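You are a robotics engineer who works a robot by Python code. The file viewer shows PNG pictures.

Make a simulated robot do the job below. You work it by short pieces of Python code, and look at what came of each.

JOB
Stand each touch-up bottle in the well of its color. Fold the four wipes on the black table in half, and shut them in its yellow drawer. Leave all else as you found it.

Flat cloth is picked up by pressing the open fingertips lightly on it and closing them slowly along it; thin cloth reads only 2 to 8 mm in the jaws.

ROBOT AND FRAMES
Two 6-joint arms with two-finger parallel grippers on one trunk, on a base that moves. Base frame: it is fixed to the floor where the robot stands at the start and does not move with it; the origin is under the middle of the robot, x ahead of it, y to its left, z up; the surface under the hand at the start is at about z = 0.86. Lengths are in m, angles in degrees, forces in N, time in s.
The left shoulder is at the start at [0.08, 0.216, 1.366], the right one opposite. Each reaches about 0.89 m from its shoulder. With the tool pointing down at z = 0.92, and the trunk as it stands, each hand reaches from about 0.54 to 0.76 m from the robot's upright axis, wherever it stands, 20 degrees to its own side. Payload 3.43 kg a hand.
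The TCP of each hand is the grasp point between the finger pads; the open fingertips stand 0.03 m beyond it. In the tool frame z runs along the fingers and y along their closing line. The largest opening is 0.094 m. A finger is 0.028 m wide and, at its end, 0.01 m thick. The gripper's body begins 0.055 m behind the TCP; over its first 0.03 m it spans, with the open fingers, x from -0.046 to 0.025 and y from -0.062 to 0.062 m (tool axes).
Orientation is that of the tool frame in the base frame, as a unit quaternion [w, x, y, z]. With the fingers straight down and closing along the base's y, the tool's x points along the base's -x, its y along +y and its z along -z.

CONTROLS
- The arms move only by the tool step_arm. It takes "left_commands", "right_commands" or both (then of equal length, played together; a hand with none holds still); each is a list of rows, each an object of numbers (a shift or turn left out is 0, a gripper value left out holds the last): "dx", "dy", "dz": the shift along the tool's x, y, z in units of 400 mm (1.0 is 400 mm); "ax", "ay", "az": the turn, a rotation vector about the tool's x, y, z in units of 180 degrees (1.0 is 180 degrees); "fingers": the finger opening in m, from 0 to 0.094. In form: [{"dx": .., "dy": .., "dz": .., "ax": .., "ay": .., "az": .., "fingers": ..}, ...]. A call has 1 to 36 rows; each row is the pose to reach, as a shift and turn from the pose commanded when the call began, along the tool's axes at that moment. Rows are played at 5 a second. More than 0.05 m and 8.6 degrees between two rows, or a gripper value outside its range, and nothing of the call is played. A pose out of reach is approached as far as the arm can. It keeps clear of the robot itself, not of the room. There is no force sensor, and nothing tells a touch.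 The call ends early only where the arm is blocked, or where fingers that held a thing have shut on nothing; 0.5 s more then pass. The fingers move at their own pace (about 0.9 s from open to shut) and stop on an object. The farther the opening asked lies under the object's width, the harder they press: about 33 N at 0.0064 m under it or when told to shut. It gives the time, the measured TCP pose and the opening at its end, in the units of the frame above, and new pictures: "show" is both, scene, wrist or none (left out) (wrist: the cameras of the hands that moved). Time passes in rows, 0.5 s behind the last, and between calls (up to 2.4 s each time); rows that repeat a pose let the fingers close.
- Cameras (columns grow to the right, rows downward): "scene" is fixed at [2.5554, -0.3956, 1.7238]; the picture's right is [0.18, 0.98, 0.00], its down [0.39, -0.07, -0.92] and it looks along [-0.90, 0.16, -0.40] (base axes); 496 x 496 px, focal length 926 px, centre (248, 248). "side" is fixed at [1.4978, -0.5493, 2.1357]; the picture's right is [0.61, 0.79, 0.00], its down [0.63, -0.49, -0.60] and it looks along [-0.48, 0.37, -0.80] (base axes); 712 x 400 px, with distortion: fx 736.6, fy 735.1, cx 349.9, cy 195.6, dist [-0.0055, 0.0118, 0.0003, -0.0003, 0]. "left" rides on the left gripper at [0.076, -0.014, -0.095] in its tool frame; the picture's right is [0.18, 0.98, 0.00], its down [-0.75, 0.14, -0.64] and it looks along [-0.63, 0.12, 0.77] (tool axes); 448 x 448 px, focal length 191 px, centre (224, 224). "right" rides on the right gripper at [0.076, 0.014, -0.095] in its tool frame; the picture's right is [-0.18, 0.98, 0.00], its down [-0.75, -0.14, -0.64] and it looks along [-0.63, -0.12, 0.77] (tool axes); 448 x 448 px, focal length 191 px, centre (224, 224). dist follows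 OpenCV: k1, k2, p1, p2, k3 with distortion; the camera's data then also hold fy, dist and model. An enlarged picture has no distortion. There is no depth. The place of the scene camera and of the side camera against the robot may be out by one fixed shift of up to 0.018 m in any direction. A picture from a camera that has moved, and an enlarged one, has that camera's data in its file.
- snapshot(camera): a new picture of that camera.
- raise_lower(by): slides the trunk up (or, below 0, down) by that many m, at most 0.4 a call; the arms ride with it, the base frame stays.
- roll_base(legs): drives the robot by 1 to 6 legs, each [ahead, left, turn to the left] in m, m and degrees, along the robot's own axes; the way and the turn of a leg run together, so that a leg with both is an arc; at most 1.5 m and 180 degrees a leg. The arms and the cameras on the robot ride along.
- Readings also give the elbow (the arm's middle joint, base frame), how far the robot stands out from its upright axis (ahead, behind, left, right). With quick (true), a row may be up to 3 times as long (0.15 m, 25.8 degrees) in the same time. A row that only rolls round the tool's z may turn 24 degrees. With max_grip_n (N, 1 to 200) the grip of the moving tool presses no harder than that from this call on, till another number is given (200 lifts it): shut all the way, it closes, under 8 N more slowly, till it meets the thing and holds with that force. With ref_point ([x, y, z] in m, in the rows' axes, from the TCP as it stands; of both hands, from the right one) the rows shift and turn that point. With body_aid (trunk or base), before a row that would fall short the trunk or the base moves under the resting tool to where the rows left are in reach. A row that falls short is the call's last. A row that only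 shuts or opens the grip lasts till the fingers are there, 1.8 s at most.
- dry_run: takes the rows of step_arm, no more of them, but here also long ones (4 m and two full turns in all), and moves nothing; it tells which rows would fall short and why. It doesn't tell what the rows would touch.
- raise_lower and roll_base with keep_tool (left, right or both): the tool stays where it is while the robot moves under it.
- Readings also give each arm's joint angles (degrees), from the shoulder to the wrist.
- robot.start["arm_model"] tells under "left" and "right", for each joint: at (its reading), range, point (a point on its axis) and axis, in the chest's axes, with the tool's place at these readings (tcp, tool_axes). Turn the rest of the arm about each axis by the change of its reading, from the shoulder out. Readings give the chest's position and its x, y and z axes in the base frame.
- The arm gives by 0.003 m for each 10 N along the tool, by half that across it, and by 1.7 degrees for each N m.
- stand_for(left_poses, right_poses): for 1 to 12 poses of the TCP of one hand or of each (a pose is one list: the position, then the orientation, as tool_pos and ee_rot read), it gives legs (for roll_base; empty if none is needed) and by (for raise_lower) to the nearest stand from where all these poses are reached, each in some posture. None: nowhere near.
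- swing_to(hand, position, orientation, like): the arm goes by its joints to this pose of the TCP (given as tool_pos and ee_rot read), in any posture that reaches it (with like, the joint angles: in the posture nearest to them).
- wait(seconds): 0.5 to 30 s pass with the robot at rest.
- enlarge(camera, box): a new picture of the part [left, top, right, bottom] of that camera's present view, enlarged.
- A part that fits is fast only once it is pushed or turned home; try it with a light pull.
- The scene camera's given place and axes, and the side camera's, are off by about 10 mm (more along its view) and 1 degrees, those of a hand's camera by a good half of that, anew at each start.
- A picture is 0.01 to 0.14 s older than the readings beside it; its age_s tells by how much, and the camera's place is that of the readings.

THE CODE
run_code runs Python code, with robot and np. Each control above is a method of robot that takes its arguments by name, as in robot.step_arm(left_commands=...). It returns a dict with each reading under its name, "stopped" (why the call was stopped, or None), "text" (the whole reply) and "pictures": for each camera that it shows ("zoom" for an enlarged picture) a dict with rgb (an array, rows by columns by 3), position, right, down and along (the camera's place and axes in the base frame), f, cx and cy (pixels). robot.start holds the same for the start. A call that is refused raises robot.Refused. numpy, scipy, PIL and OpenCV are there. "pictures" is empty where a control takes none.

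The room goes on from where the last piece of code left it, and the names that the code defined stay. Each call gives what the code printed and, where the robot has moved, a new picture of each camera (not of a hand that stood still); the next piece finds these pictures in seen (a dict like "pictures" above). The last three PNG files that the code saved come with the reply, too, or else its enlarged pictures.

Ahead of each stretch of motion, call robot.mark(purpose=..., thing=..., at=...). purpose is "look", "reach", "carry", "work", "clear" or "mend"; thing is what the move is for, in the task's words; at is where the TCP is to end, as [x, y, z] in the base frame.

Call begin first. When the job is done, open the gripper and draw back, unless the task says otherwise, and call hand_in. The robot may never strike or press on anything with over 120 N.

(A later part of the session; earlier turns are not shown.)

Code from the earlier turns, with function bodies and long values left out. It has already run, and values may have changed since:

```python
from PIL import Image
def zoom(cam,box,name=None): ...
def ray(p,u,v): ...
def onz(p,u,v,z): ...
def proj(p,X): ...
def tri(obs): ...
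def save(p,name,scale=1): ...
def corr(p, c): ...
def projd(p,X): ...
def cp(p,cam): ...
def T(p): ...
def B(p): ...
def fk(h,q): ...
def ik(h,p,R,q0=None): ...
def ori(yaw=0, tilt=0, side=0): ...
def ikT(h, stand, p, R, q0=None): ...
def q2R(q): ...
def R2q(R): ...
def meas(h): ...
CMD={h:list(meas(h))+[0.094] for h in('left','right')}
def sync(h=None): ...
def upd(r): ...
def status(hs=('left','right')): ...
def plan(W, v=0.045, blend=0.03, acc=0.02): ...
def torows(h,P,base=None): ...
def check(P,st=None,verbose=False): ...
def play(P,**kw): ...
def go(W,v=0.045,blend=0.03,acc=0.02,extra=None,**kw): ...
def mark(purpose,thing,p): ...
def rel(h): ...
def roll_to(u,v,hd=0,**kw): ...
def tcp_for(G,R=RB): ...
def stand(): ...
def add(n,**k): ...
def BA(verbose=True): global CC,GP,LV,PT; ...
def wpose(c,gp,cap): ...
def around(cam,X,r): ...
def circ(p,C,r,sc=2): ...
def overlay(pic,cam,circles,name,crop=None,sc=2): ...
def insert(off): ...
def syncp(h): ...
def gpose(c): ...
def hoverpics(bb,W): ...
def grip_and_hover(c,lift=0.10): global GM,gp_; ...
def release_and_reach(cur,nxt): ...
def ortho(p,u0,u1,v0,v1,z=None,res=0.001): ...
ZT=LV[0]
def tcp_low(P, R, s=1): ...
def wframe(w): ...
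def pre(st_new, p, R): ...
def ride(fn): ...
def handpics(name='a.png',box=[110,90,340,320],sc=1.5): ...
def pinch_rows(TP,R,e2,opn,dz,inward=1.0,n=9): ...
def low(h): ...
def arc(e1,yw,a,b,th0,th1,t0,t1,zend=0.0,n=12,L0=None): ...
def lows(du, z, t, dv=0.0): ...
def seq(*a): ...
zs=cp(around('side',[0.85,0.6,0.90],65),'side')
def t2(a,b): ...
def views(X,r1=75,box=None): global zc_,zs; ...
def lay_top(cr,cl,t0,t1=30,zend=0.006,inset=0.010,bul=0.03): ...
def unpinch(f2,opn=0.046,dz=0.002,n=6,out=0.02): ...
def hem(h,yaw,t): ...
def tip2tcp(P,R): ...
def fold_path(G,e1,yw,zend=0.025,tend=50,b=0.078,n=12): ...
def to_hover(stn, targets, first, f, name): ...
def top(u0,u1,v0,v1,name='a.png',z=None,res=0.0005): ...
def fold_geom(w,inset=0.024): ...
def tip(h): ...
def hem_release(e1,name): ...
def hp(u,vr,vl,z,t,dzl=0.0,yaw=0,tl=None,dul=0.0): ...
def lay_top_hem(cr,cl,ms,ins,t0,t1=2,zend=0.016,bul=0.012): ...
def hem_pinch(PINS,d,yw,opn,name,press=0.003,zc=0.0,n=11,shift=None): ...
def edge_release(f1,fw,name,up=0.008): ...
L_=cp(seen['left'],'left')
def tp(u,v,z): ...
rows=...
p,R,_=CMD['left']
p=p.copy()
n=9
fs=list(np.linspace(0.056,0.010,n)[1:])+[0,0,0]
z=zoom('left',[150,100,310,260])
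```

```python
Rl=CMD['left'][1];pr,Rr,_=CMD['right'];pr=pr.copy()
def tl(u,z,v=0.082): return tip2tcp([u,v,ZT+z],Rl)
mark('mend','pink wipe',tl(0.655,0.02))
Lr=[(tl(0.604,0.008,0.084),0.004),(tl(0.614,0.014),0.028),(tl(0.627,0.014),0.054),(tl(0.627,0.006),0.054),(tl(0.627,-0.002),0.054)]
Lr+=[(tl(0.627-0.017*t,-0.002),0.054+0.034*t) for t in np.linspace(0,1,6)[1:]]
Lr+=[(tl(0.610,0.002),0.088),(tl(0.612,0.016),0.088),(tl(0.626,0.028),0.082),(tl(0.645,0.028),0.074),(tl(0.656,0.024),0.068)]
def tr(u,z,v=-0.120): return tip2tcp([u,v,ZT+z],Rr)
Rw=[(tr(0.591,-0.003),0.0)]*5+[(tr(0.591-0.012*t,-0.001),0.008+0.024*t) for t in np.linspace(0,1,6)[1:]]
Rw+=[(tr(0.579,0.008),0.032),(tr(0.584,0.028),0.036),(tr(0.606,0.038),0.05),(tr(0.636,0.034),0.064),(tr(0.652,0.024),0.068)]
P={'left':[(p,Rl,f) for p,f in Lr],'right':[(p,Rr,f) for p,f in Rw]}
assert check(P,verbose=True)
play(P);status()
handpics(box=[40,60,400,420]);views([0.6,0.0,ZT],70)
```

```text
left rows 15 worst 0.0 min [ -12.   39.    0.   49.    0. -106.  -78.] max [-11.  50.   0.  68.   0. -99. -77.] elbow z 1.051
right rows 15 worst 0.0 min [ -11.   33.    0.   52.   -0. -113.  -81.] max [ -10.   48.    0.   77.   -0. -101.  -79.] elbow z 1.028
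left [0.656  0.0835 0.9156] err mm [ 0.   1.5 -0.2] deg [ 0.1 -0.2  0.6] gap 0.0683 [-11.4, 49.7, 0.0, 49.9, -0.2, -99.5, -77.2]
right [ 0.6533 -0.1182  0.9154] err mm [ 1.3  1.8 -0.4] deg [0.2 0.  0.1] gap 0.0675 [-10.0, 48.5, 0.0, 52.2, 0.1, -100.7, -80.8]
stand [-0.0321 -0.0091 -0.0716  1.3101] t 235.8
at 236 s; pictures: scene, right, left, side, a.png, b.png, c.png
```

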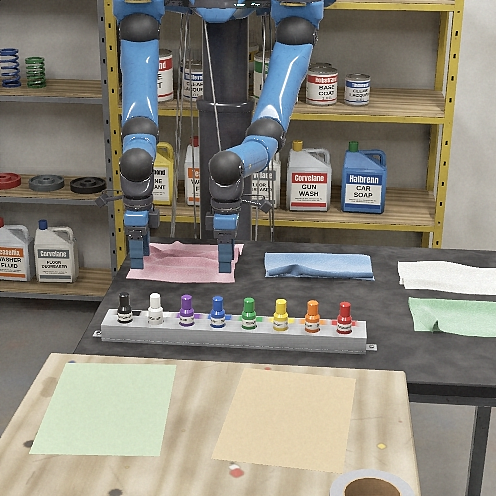

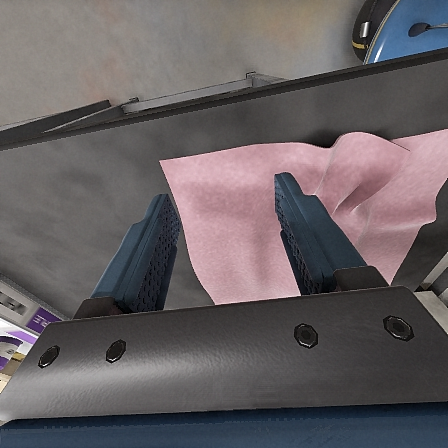

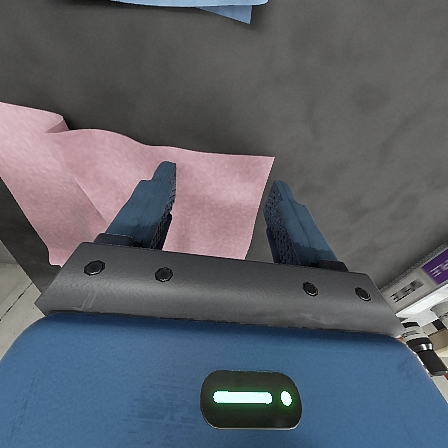

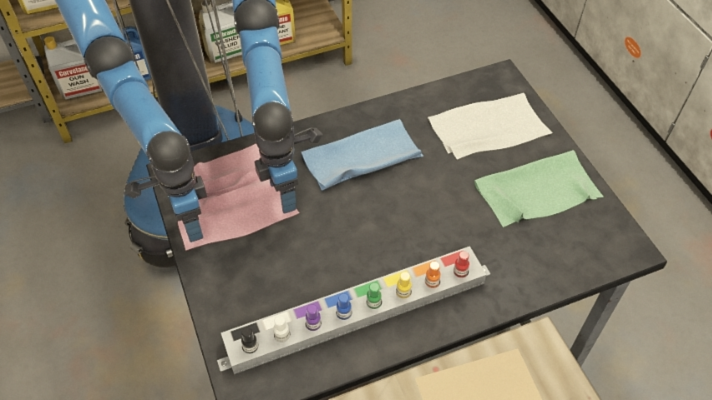

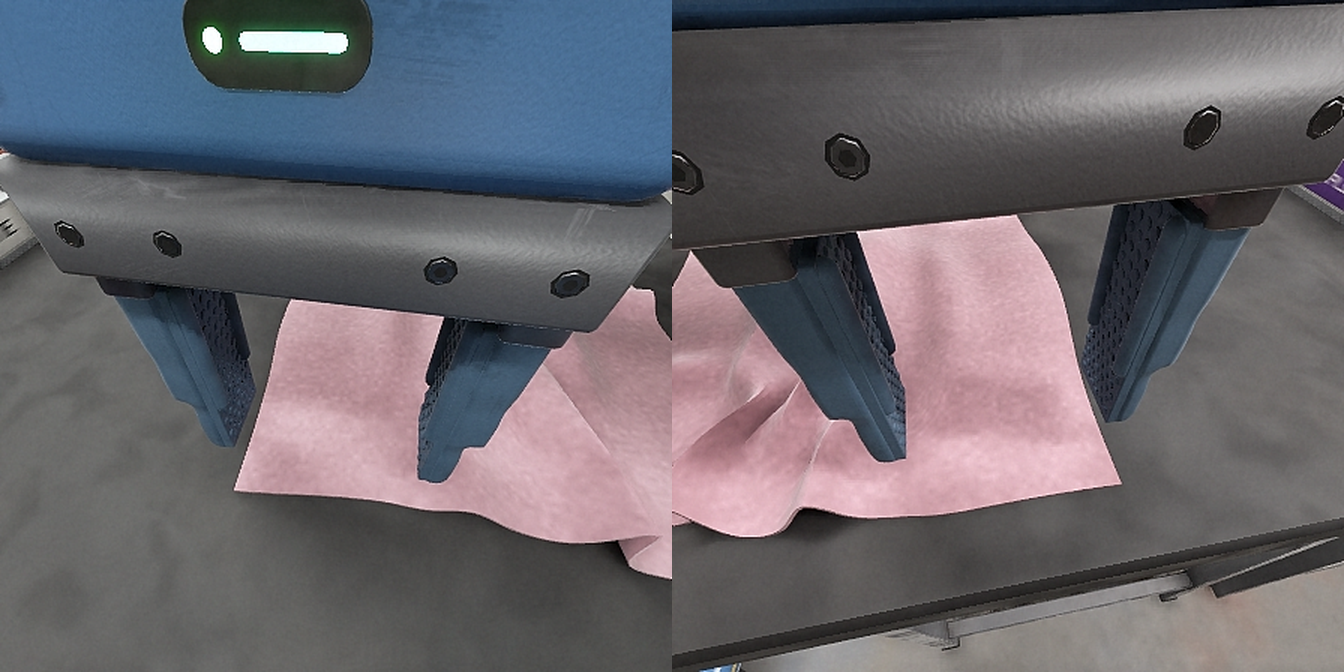

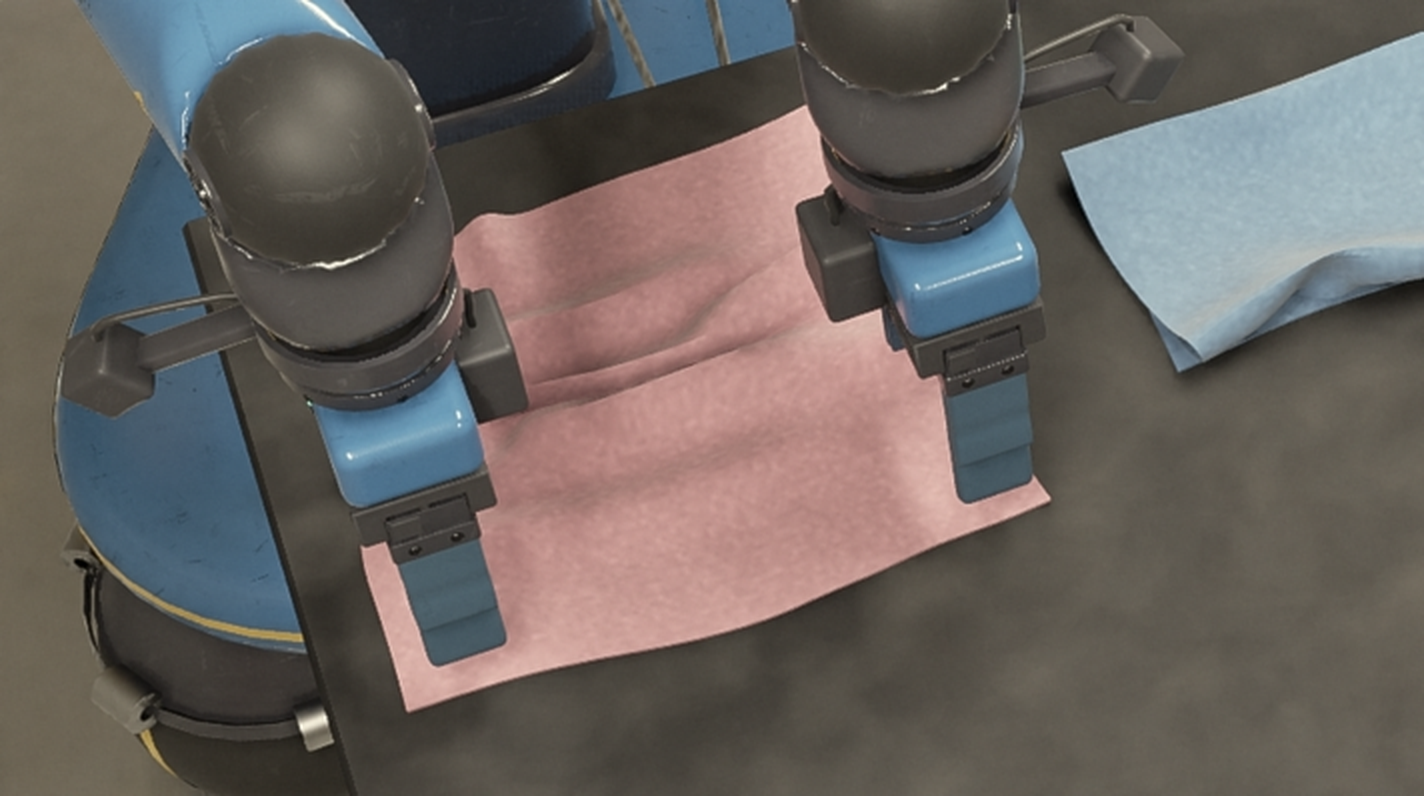

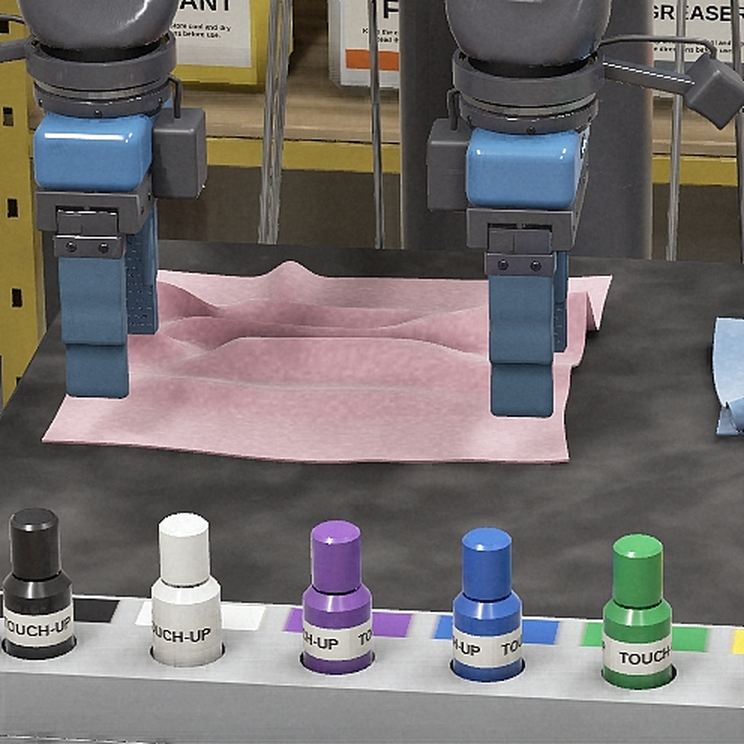

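```python
status()
L_=cp(robot.snapshot(camera='left')['pictures']['left'],'left');R_=cp(robot.snapshot(camera='right')['pictures']['right'],'right')
print('left far corner',T(onz(L_,275,157,ZT)),'edge',T(onz(L_,264,198,ZT)),'side',T(onz(L_,190,151,ZT)))
print('right far corner',T(onz(R_,159,160,ZT)),'edge',T(onz(R_,176,205,ZT)),'side',T(onz(R_,250,144,ZT)))
top(0.40,0.80,-0.22,0.20,'a.png')
```

```text
left [0.656  0.0835 0.9156] err mm [ 0.   1.5 -0.2] deg [ 0.1 -0.2  0.6] gap 0.0683 [-11.4, 49.7, 0.0, 49.9, -0.2, -99.5, -77.2]
right [ 0.6533 -0.1182  0.9154] err mm [ 1.3  1.8 -0.4] deg [0.2 0.  0.1] gap 0.0675 [-10.0, 48.5, 0.0, 52.2, 0.1, -100.7, -80.8]
stand [-0.0321 -0.0091 -0.0716  1.3101] t 235.8
left far corner [0.6931 0.1054 0.8618] edge [0.6975 0.0672 0.8618] side [0.6267 0.0965 0.8618]
right far corner [ 0.6944 -0.1455  0.8618] edge [ 0.6953 -0.1066  0.8618] side [ 0.6298 -0.145   0.8618]
at 236 s; pictures: a.png
```

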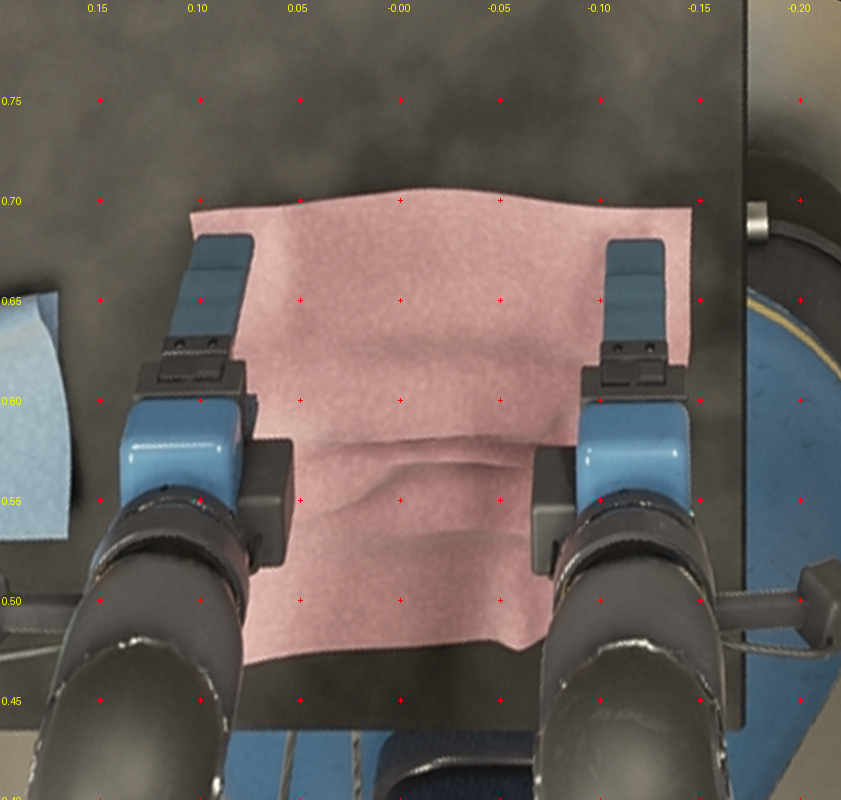

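```python
PINS={'right':np.array([0.657,-0.1225,ZT]),'left':np.array([0.657,0.079,ZT])}
hem_pinch(PINS,np.array([-1.,0,0]),0.6,0.068,'pink wipe')
handpics(box=[110,90,340,320])
```

```text
left [0.6569 0.0794 0.8914] err mm [-0.1  0.4  2.6] deg [ 0.2 -0.1  0.6] gap 0.0683 [-11.8, 50.5, 0.0, 43.8, -0.2, -94.3, -76.9]
right [ 0.6562 -0.123   0.8921] err mm [-0.8 -0.5  3.3] deg [ 0.  -0.2  0.1] gap 0.0675 [-9.5, 49.2, 0.0, 46.6, 0.0, -95.7, -81.2]
stand [-0.0338 -0.0091 -0.066   1.3103] t 237.0
left [0.6262 0.0784 0.8914] err mm [ 1.2 -0.6  2.6] deg [-0.1 -0.3  0.6] gap 0.0024 [-12.4, 42.5, 0.0, 59.2, 0.0, -101.3, -76.3]
right [ 0.6269 -0.1228  0.8924] err mm [ 1.9 -0.3  3.6] deg [ 0.3 -0.5  0.5] gap 0.0032 [-10.0, 41.6, 0.0, 61.0, 0.2, -102.1, -81.1]
stand [-0.0323 -0.0091 -0.0716  1.3101] t 240.3
at 240 s; pictures: scene, right, left, side, a.png
```

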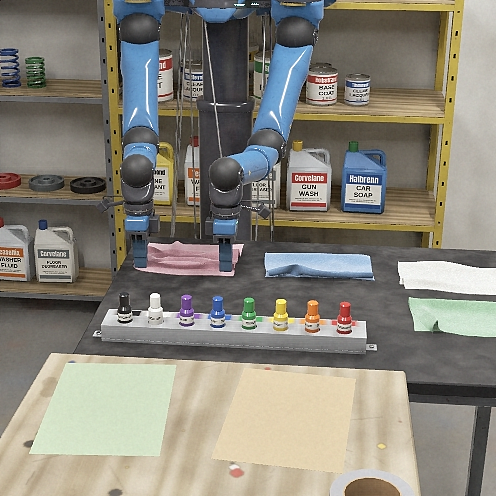

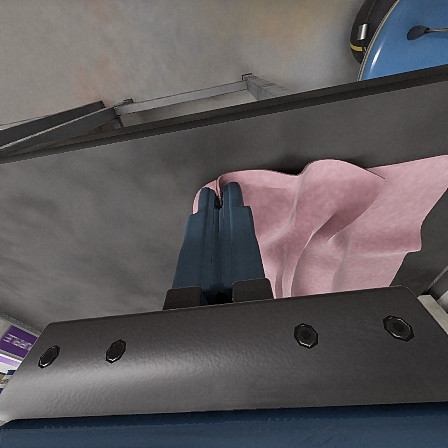

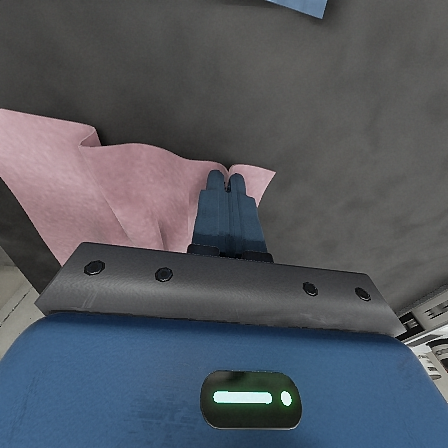

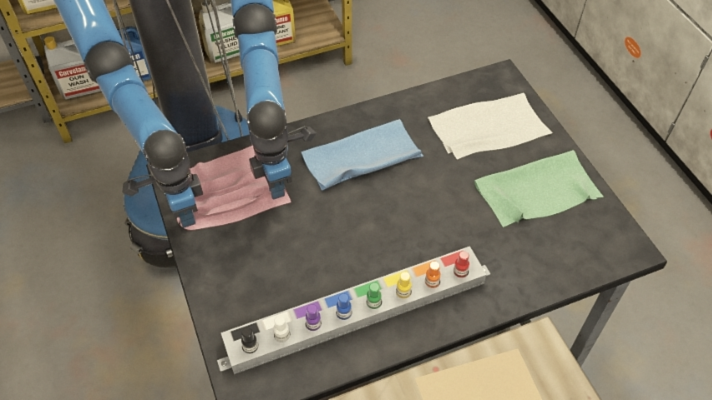

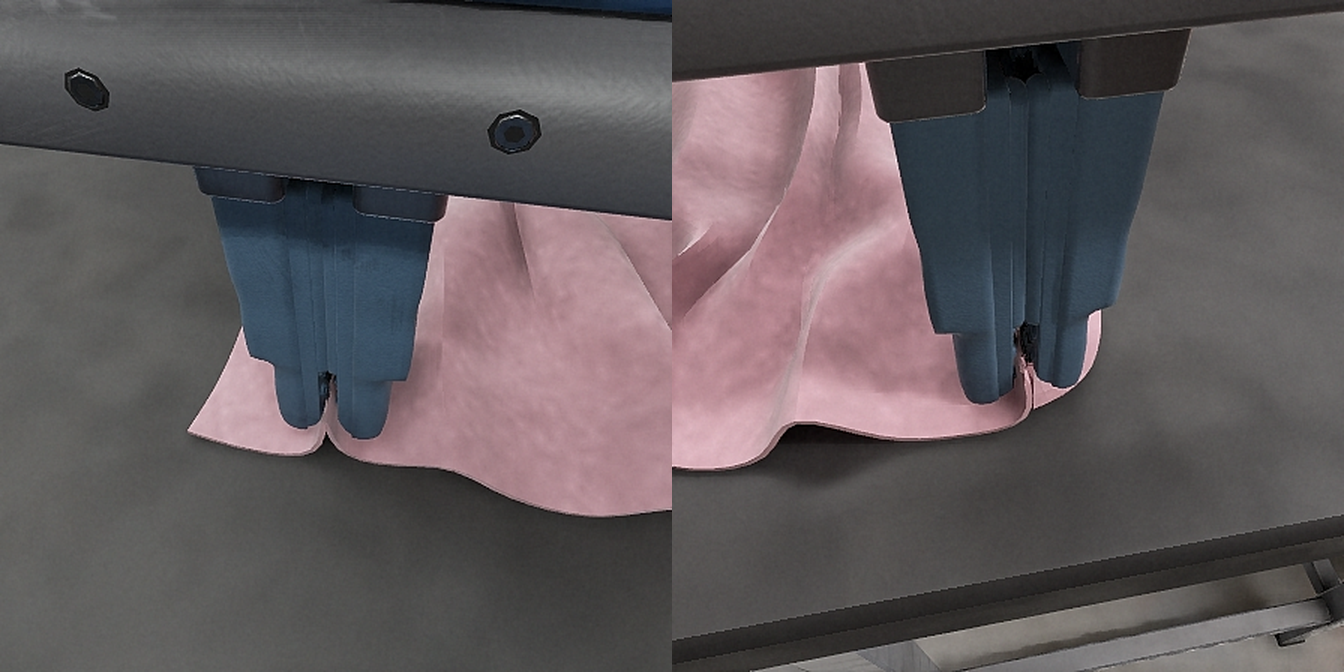

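```python
vr,vl=-0.1225,0.079
mark('work','pink wipe',tip2tcp([0.66,vr,ZT+0.243],hem('right',0,40)))
W=seq(hp(0.626,vr,vl,0.02,0),hp(0.64,vr,vl+0.002,0.10,20,dzl=-0.005),hp(0.66,vr,vl+0.003,0.243,40,dzl=-0.010))
P=plan(W,v=[0.012,0.03,0.03],blend=0.04);assert check(P,verbose=True);play(P);status()
views([0.66,-0.02,ZT+0.12],100);handpics(box=[40,40,400,400])
```

```text
right rows 11 worst 0.0 min [ -13.   36.    0.   62.   -8. -106.  -82.] max [ -10.   42.    0.  105.   -0. -104.  -80.] elbow z 1.037
left rows 11 worst 0.0 min [ -15.   36.    0.   60.  -10. -105.  -81.] max [ -12.   43.    0.  104.    0. -103.  -77.] elbow z 1.037
left [0.6398 0.0817 1.1175] err mm [-0.9 -0.3 -0.2] deg [-0.   0.   0.5] gap 0.0024 [-15.2, 38.0, 0.0, 104.0, -10.4, -103.0, -80.1]
right [ 0.6398 -0.1237  1.1282] err mm [-0.9 -1.2  0.5] deg [0.3 0.2 0.4] gap 0.0032 [-12.2, 38.7, 0.0, 105.5, -7.5, -104.7, -82.7]
stand [-0.032  -0.0091 -0.0716  1.3101] t 243.6
at 245 s; pictures: scene, right, left, side, b.png, c.png, a.png
```

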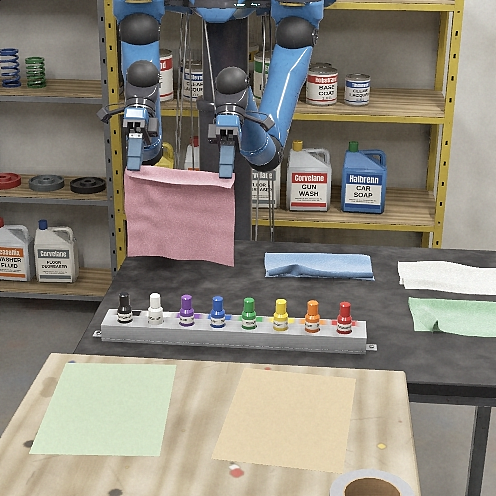

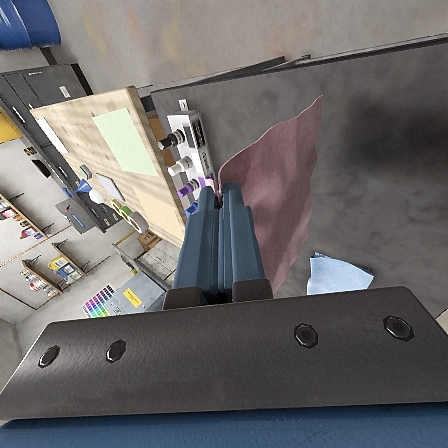

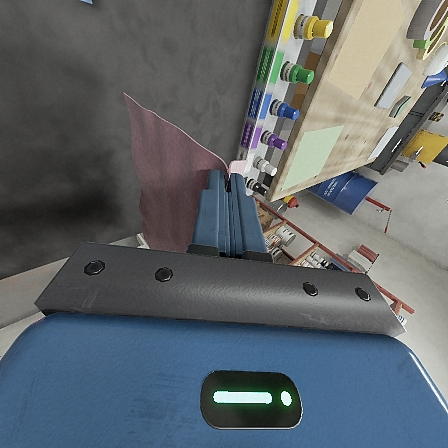

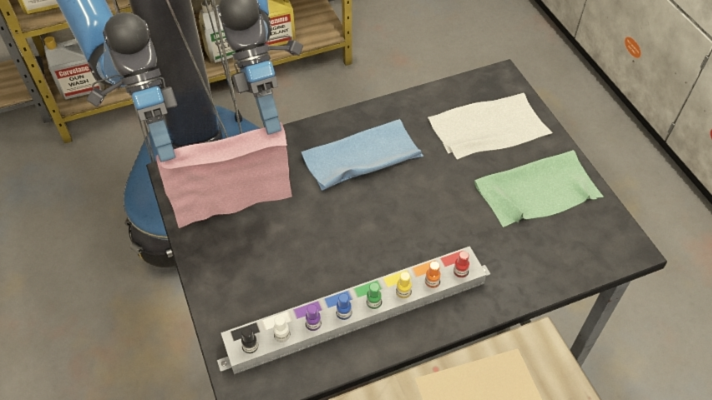

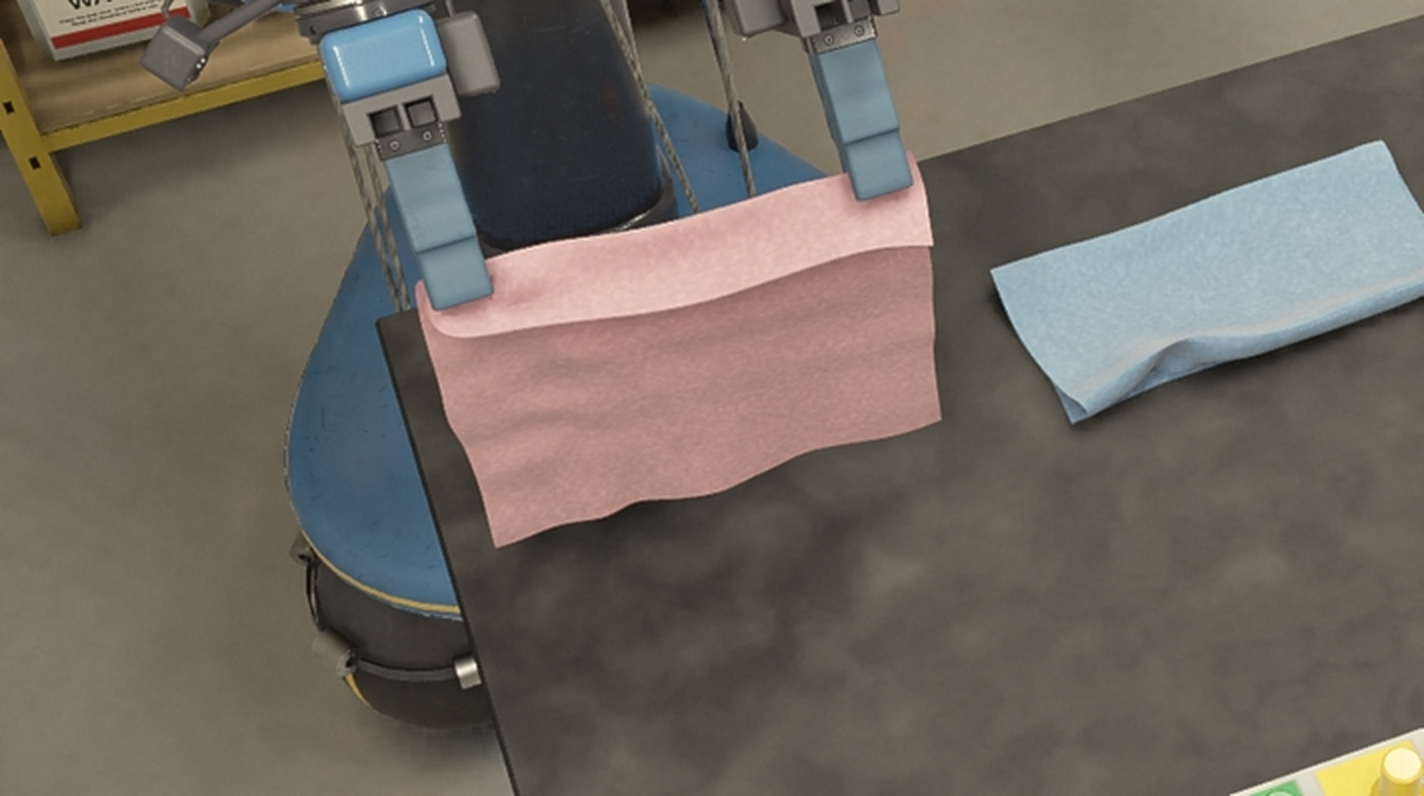

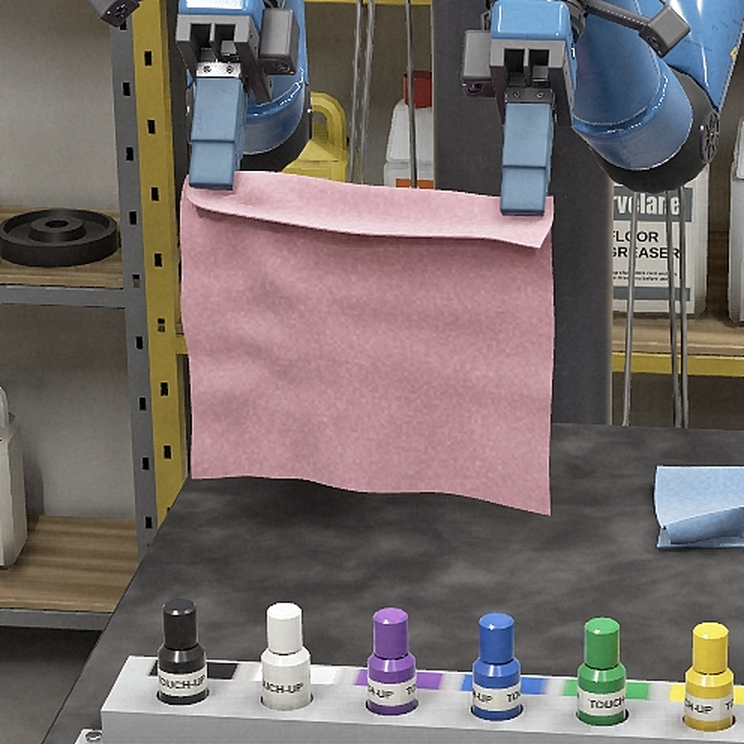

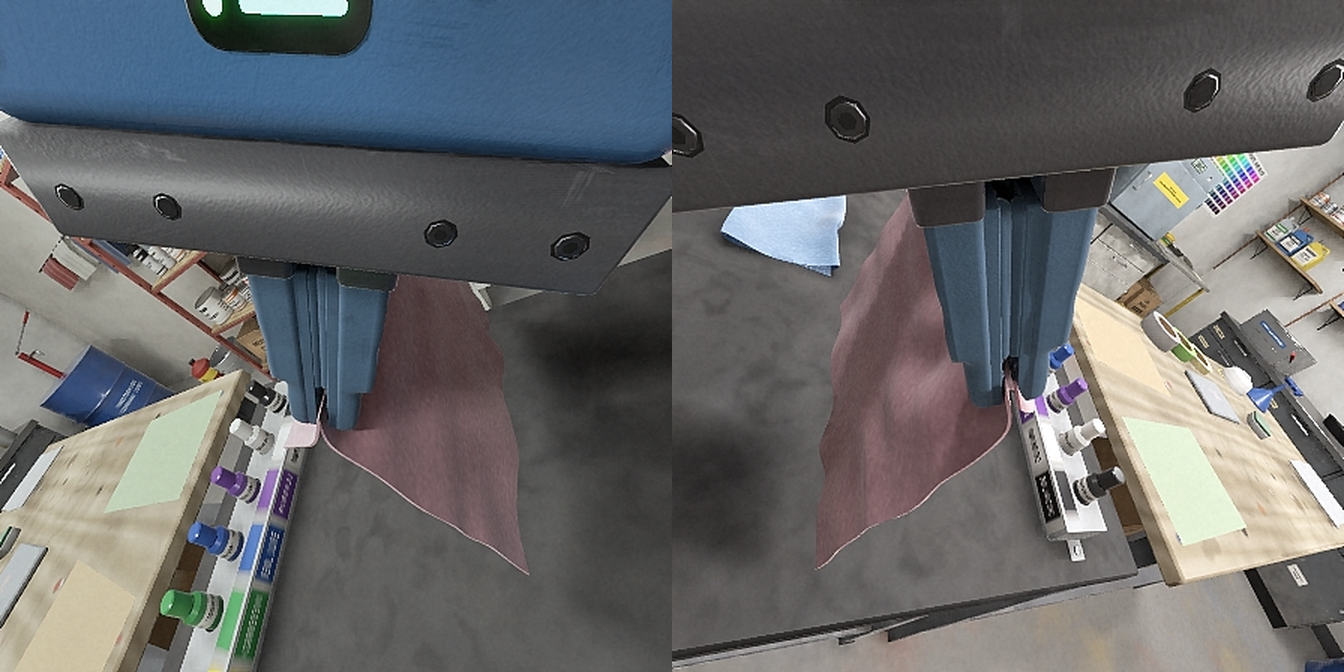

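```python
print('right low',t2((496,547),(191,478)));print('left low',t2((941,420),(551,515)));print('mid low',t2((720,490),(375,491)))
print('flap left',t2((934,245),(542,248)));print('flap mid',t2((690,305),(372,235)))
print(tip('right')-[0,0,ZT],tip('left')-[0,0,ZT])
```

```text
right low (array([ 0.6434, -0.1479,  0.0328]), array([0.0028, 0.0028]))
left low (array([0.6364, 0.0996, 0.0137]), array([0.0026, 0.0026]))
mid low (array([ 0.6463, -0.024 ,  0.0286]), array([0.0014, 0.0014]))
flap left (array([0.6916, 0.0957, 0.2235]), array([0.001, 0.001]))
flap mid (array([ 0.6818, -0.0199,  0.2234]), array([0.0049, 0.0049]))
[ 0.66   -0.1225  0.243 ] [0.66  0.082 0.233]
at 245 s; pictures: none, as the robot has not moved
```

```python
mark('work','pink wipe',tip2tcp([0.507,vr,ZT+0.061],hem('right',0,40)))
vr,vl=-0.119,0.0855
W=seq(hp(0.668,vr,vl,0.222,40,dzl=0.007),hp(0.645,vr,vl,0.198,40,dzl=0.008),hp(0.507,vr,vl,0.061,40,dzl=0.008))
P=plan(W,v=[0.012,0.014,0.022],blend=0.015);assert check(P,verbose=True);play(P);status()
views([0.58,-0.02,ZT+0.03],75);handpics(box=[20,20,428,428])
```

```text
right rows 14 worst 0.0 min [ -19.    1.    0.  104.  -12. -103.  -82.] max [-13.  38.   0. 124.  -8. -87. -75.] elbow z 0.949
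left rows 14 worst 0.0 min [ -21.    3.    0.  103.  -14. -102.  -81.] max [-15.  38.   0. 124. -10. -89. -73.] elbow z 0.95
left [0.4863 0.0842 0.9531] err mm [-1.4 -1.3 -0.6] deg [ 0.1 -0.   0.4] gap 0.0024 [-21.9, 2.7, 0.0, 124.1, -14.2, -89.0, -72.2]
right [ 0.4855 -0.1203  0.9465] err mm [-2.3 -1.3  0.8] deg [0.3 0.1 0.4] gap 0.0032 [-18.6, 1.1, 0.0, 124.6, -11.3, -87.3, -75.2]
stand [-0.0323 -0.0091 -0.0716  1.3101] t 248.8
at 249 s; pictures: scene, right, left, side, b.png, c.png, a.png
```

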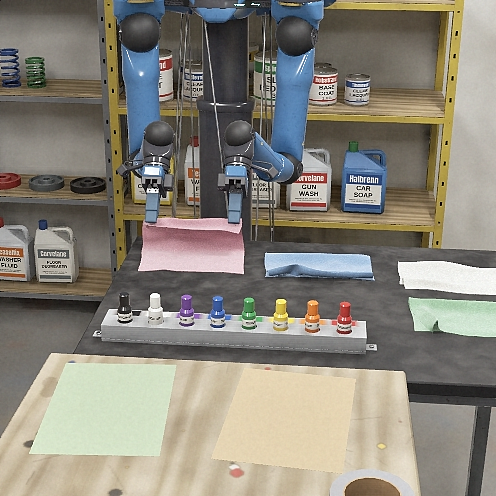

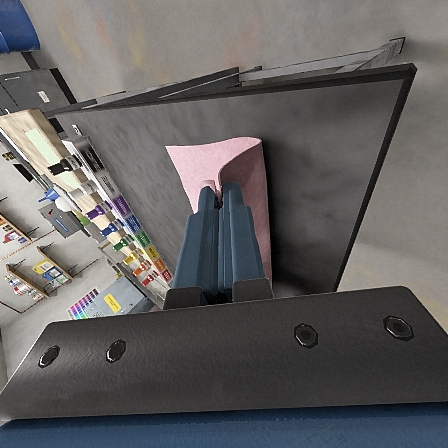

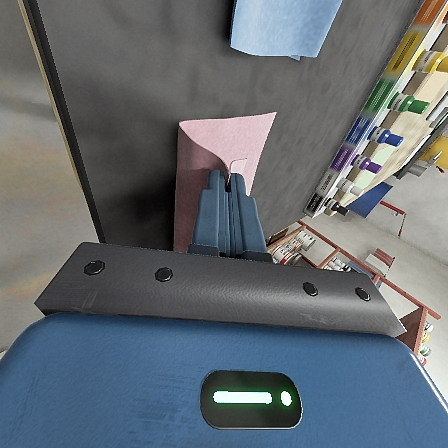

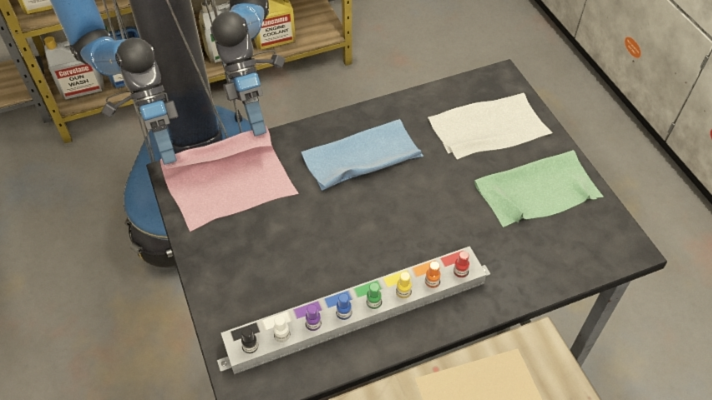

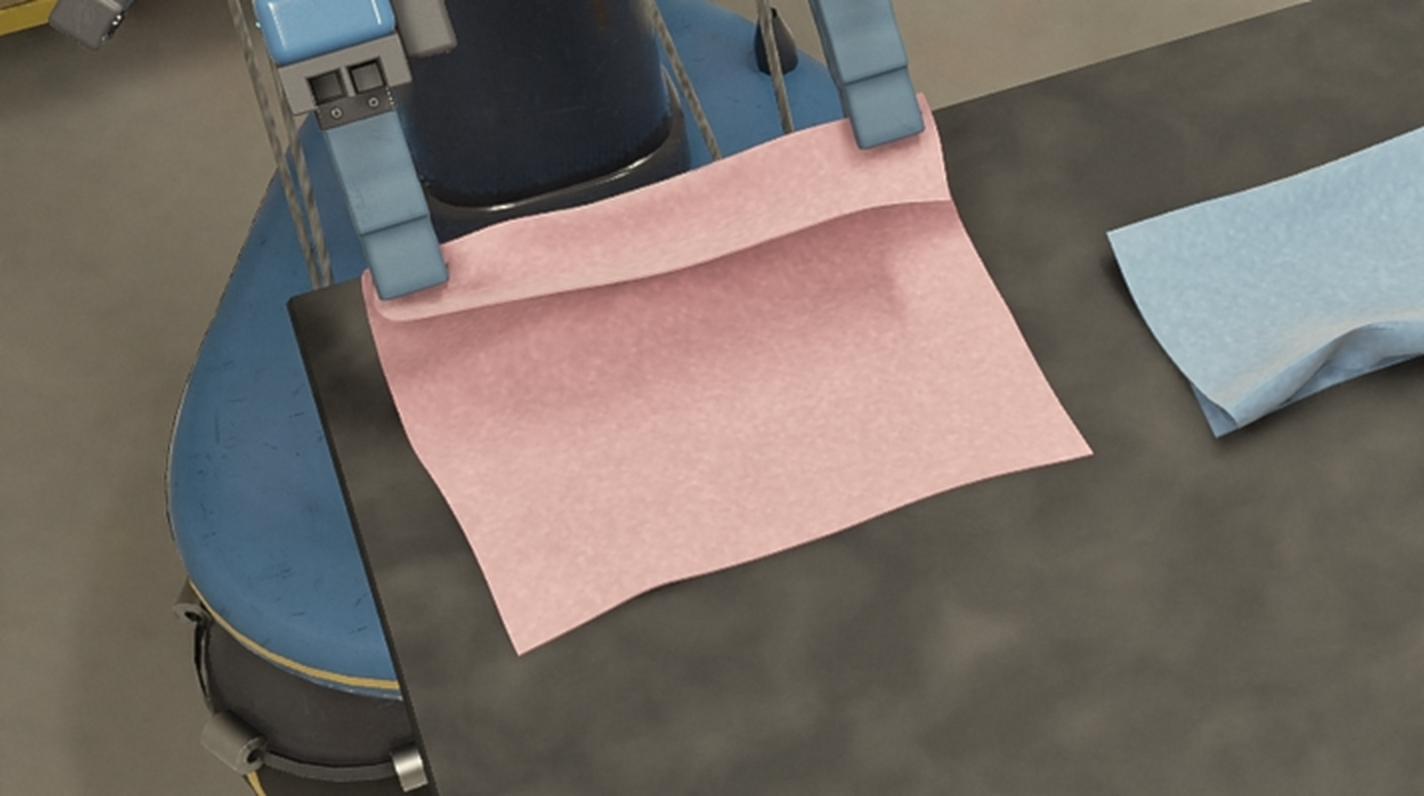

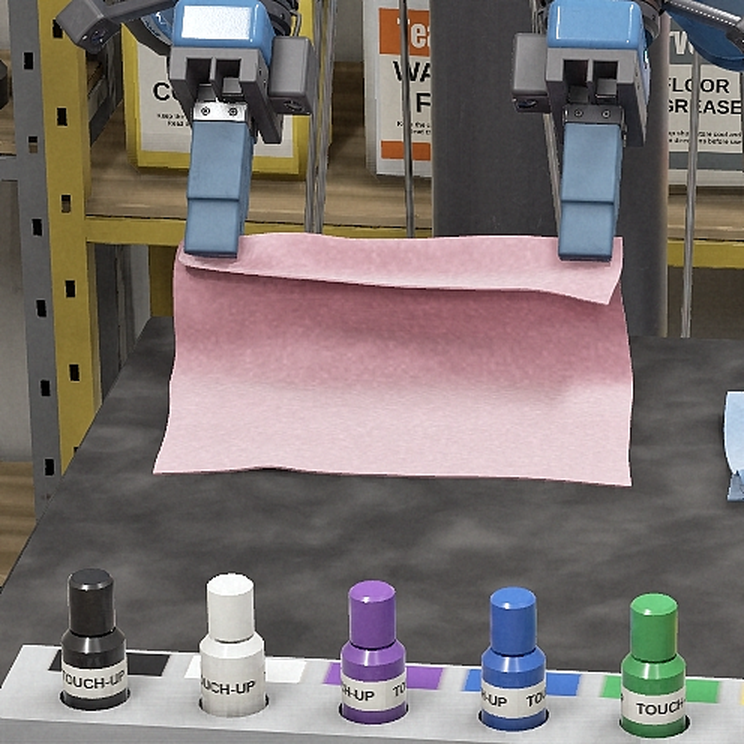

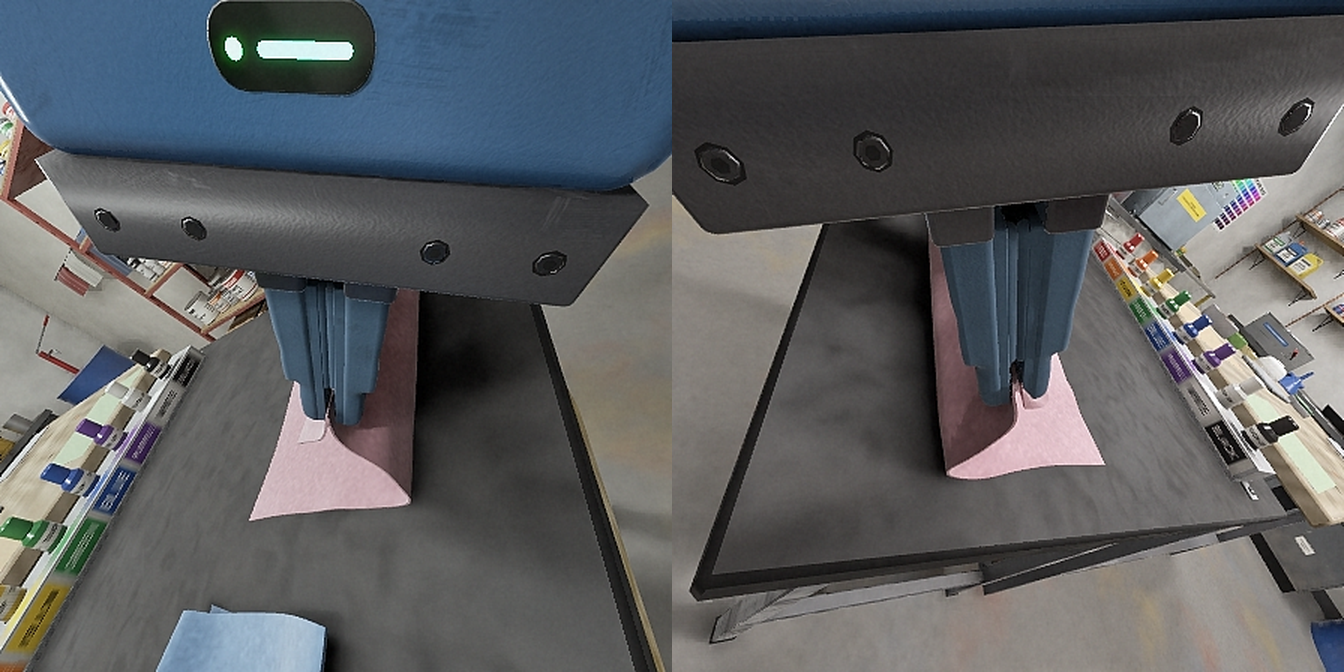

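```python
L_=cp(seen['left'],'left');R_=cp(seen['right'],'right')
print('left corner',T(onz(L_,277,113,ZT)),'bend',[np.round(T(onz(L_,179,123,ZT+z)),4) for z in(0,0.01,0.02)])
print('right corner',T(onz(R_,165,146,ZT)),'bend',[np.round(T(onz(R_,261,140,ZT+z)),4) for z in(0,0.01,0.02)])
print(T(onz(zs,519/2,655/2,ZT)),T(onz(zs,1093/2,454/2,ZT)))
print('flap left',t2((948,201),(611,304)))
print('apex l',t2((922,93),(622,238)),'apex r',t2((364,272),(177,247)))
im=Image.new('RGB',(1400,700))
for i,(h,b) in enumerate((('left',[160,85,290,215]),('right',[150,100,280,230]))):
    im.paste(Image.fromarray(zoom(h,b)['rgb'].astype('uint8')).rotate(180).resize((700,700),Image.LANCZOS),(700*i,0))
im.save('a.png')
```

```text
left corner [0.6409 0.12   0.8618] bend [array([0.5065, 0.1085, 0.8618]), array([0.5006, 0.1115, 0.8718]), array([0.4946, 0.1144, 0.8818])]
right corner [ 0.6493 -0.1252  0.8618] bend [array([ 0.5097, -0.1392,  0.8618]), array([ 0.5036, -0.1431,  0.8718]), array([ 0.4974, -0.1469,  0.8818])]
[ 0.6528 -0.1253  0.8618] [0.643  0.1211 0.8618]
flap left (array([0.5366, 0.099 , 0.0571]), array([0.0014, 0.0014]))
apex l (array([0.4959, 0.102 , 0.0799]), array([0.0002, 0.0002])) apex r (array([ 0.4919, -0.1396,  0.0641]), array([0.0024, 0.0024]))
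at 249 s; pictures: a.png
```

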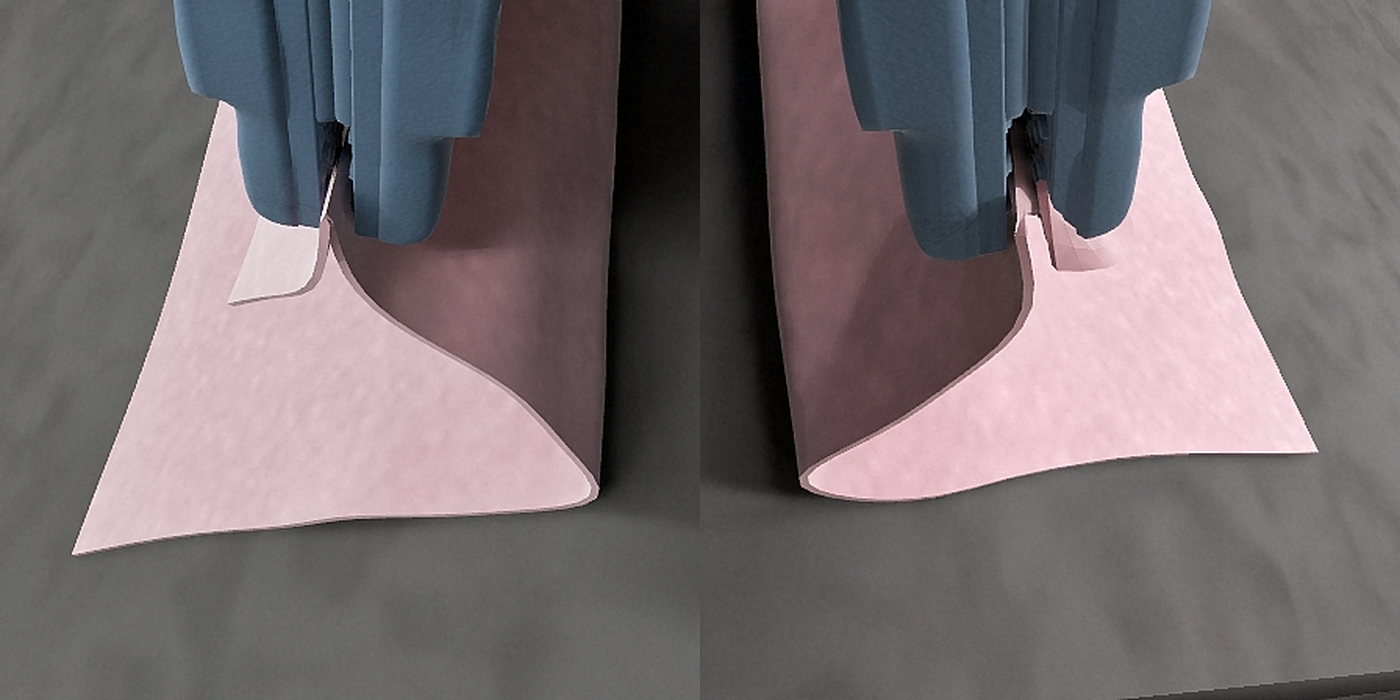

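```python
def pk(u,z,t,s):
    vr_=-0.119+s*0.0145;vl_=0.0855+s*0.015
    return hp(u+0.004*s,vr_,vl_,z,t,dzl=0.008*(1-s),yaw=2.2*s,dul=-0.008*s)
W=seq(pk(0.543,0.057,40,0.45),pk(0.570,0.036,40,0.85),pk(0.578,0.013,36,1),pk(0.577,0.005,12,1),pk(0.577,0.0,0,1))
mark('work','pink wipe',W['right'][-1][0])
P=plan(W,v=[0.018,0.018,0.014,0.03,0.02],blend=0.012);assert check(P,verbose=True);play(P);status()
views([0.58,-0.0,ZT+0.01],65);handpics(box=[90,60,360,330])
```

```text
right rows 15 worst 0.0 min [ -19.    3.    0.   74.  -12. -108.  -79.] max [-13.  34.   0. 122.  -0. -80. -75.] elbow z 0.95
left rows 15 worst 0.0 min [ -20.    4.    0.   78.  -13. -110.  -76.] max [-11.  32.   0. 122.   0. -81. -73.] elbow z 0.951
left [0.5716 0.0992 0.8927] err mm [-1.4 -1.3  0.9] deg [ 0.1 -0.2  0.5] gap 0.0024 [-11.6, 32.0, 0.0, 78.2, -0.2, -110.1, -75.8]
right [ 0.5799 -0.105   0.8947] err mm [-1.1 -0.5  2.9] deg [0.2 0.1 0.1] gap 0.0032 [-12.7, 34.1, 0.0, 74.9, 0.2, -109.1, -79.6]
stand [-0.0327 -0.009  -0.0716  1.3101] t 252.2
at 252 s; pictures: scene, right, left, side, b.png, c.png, a.png
```

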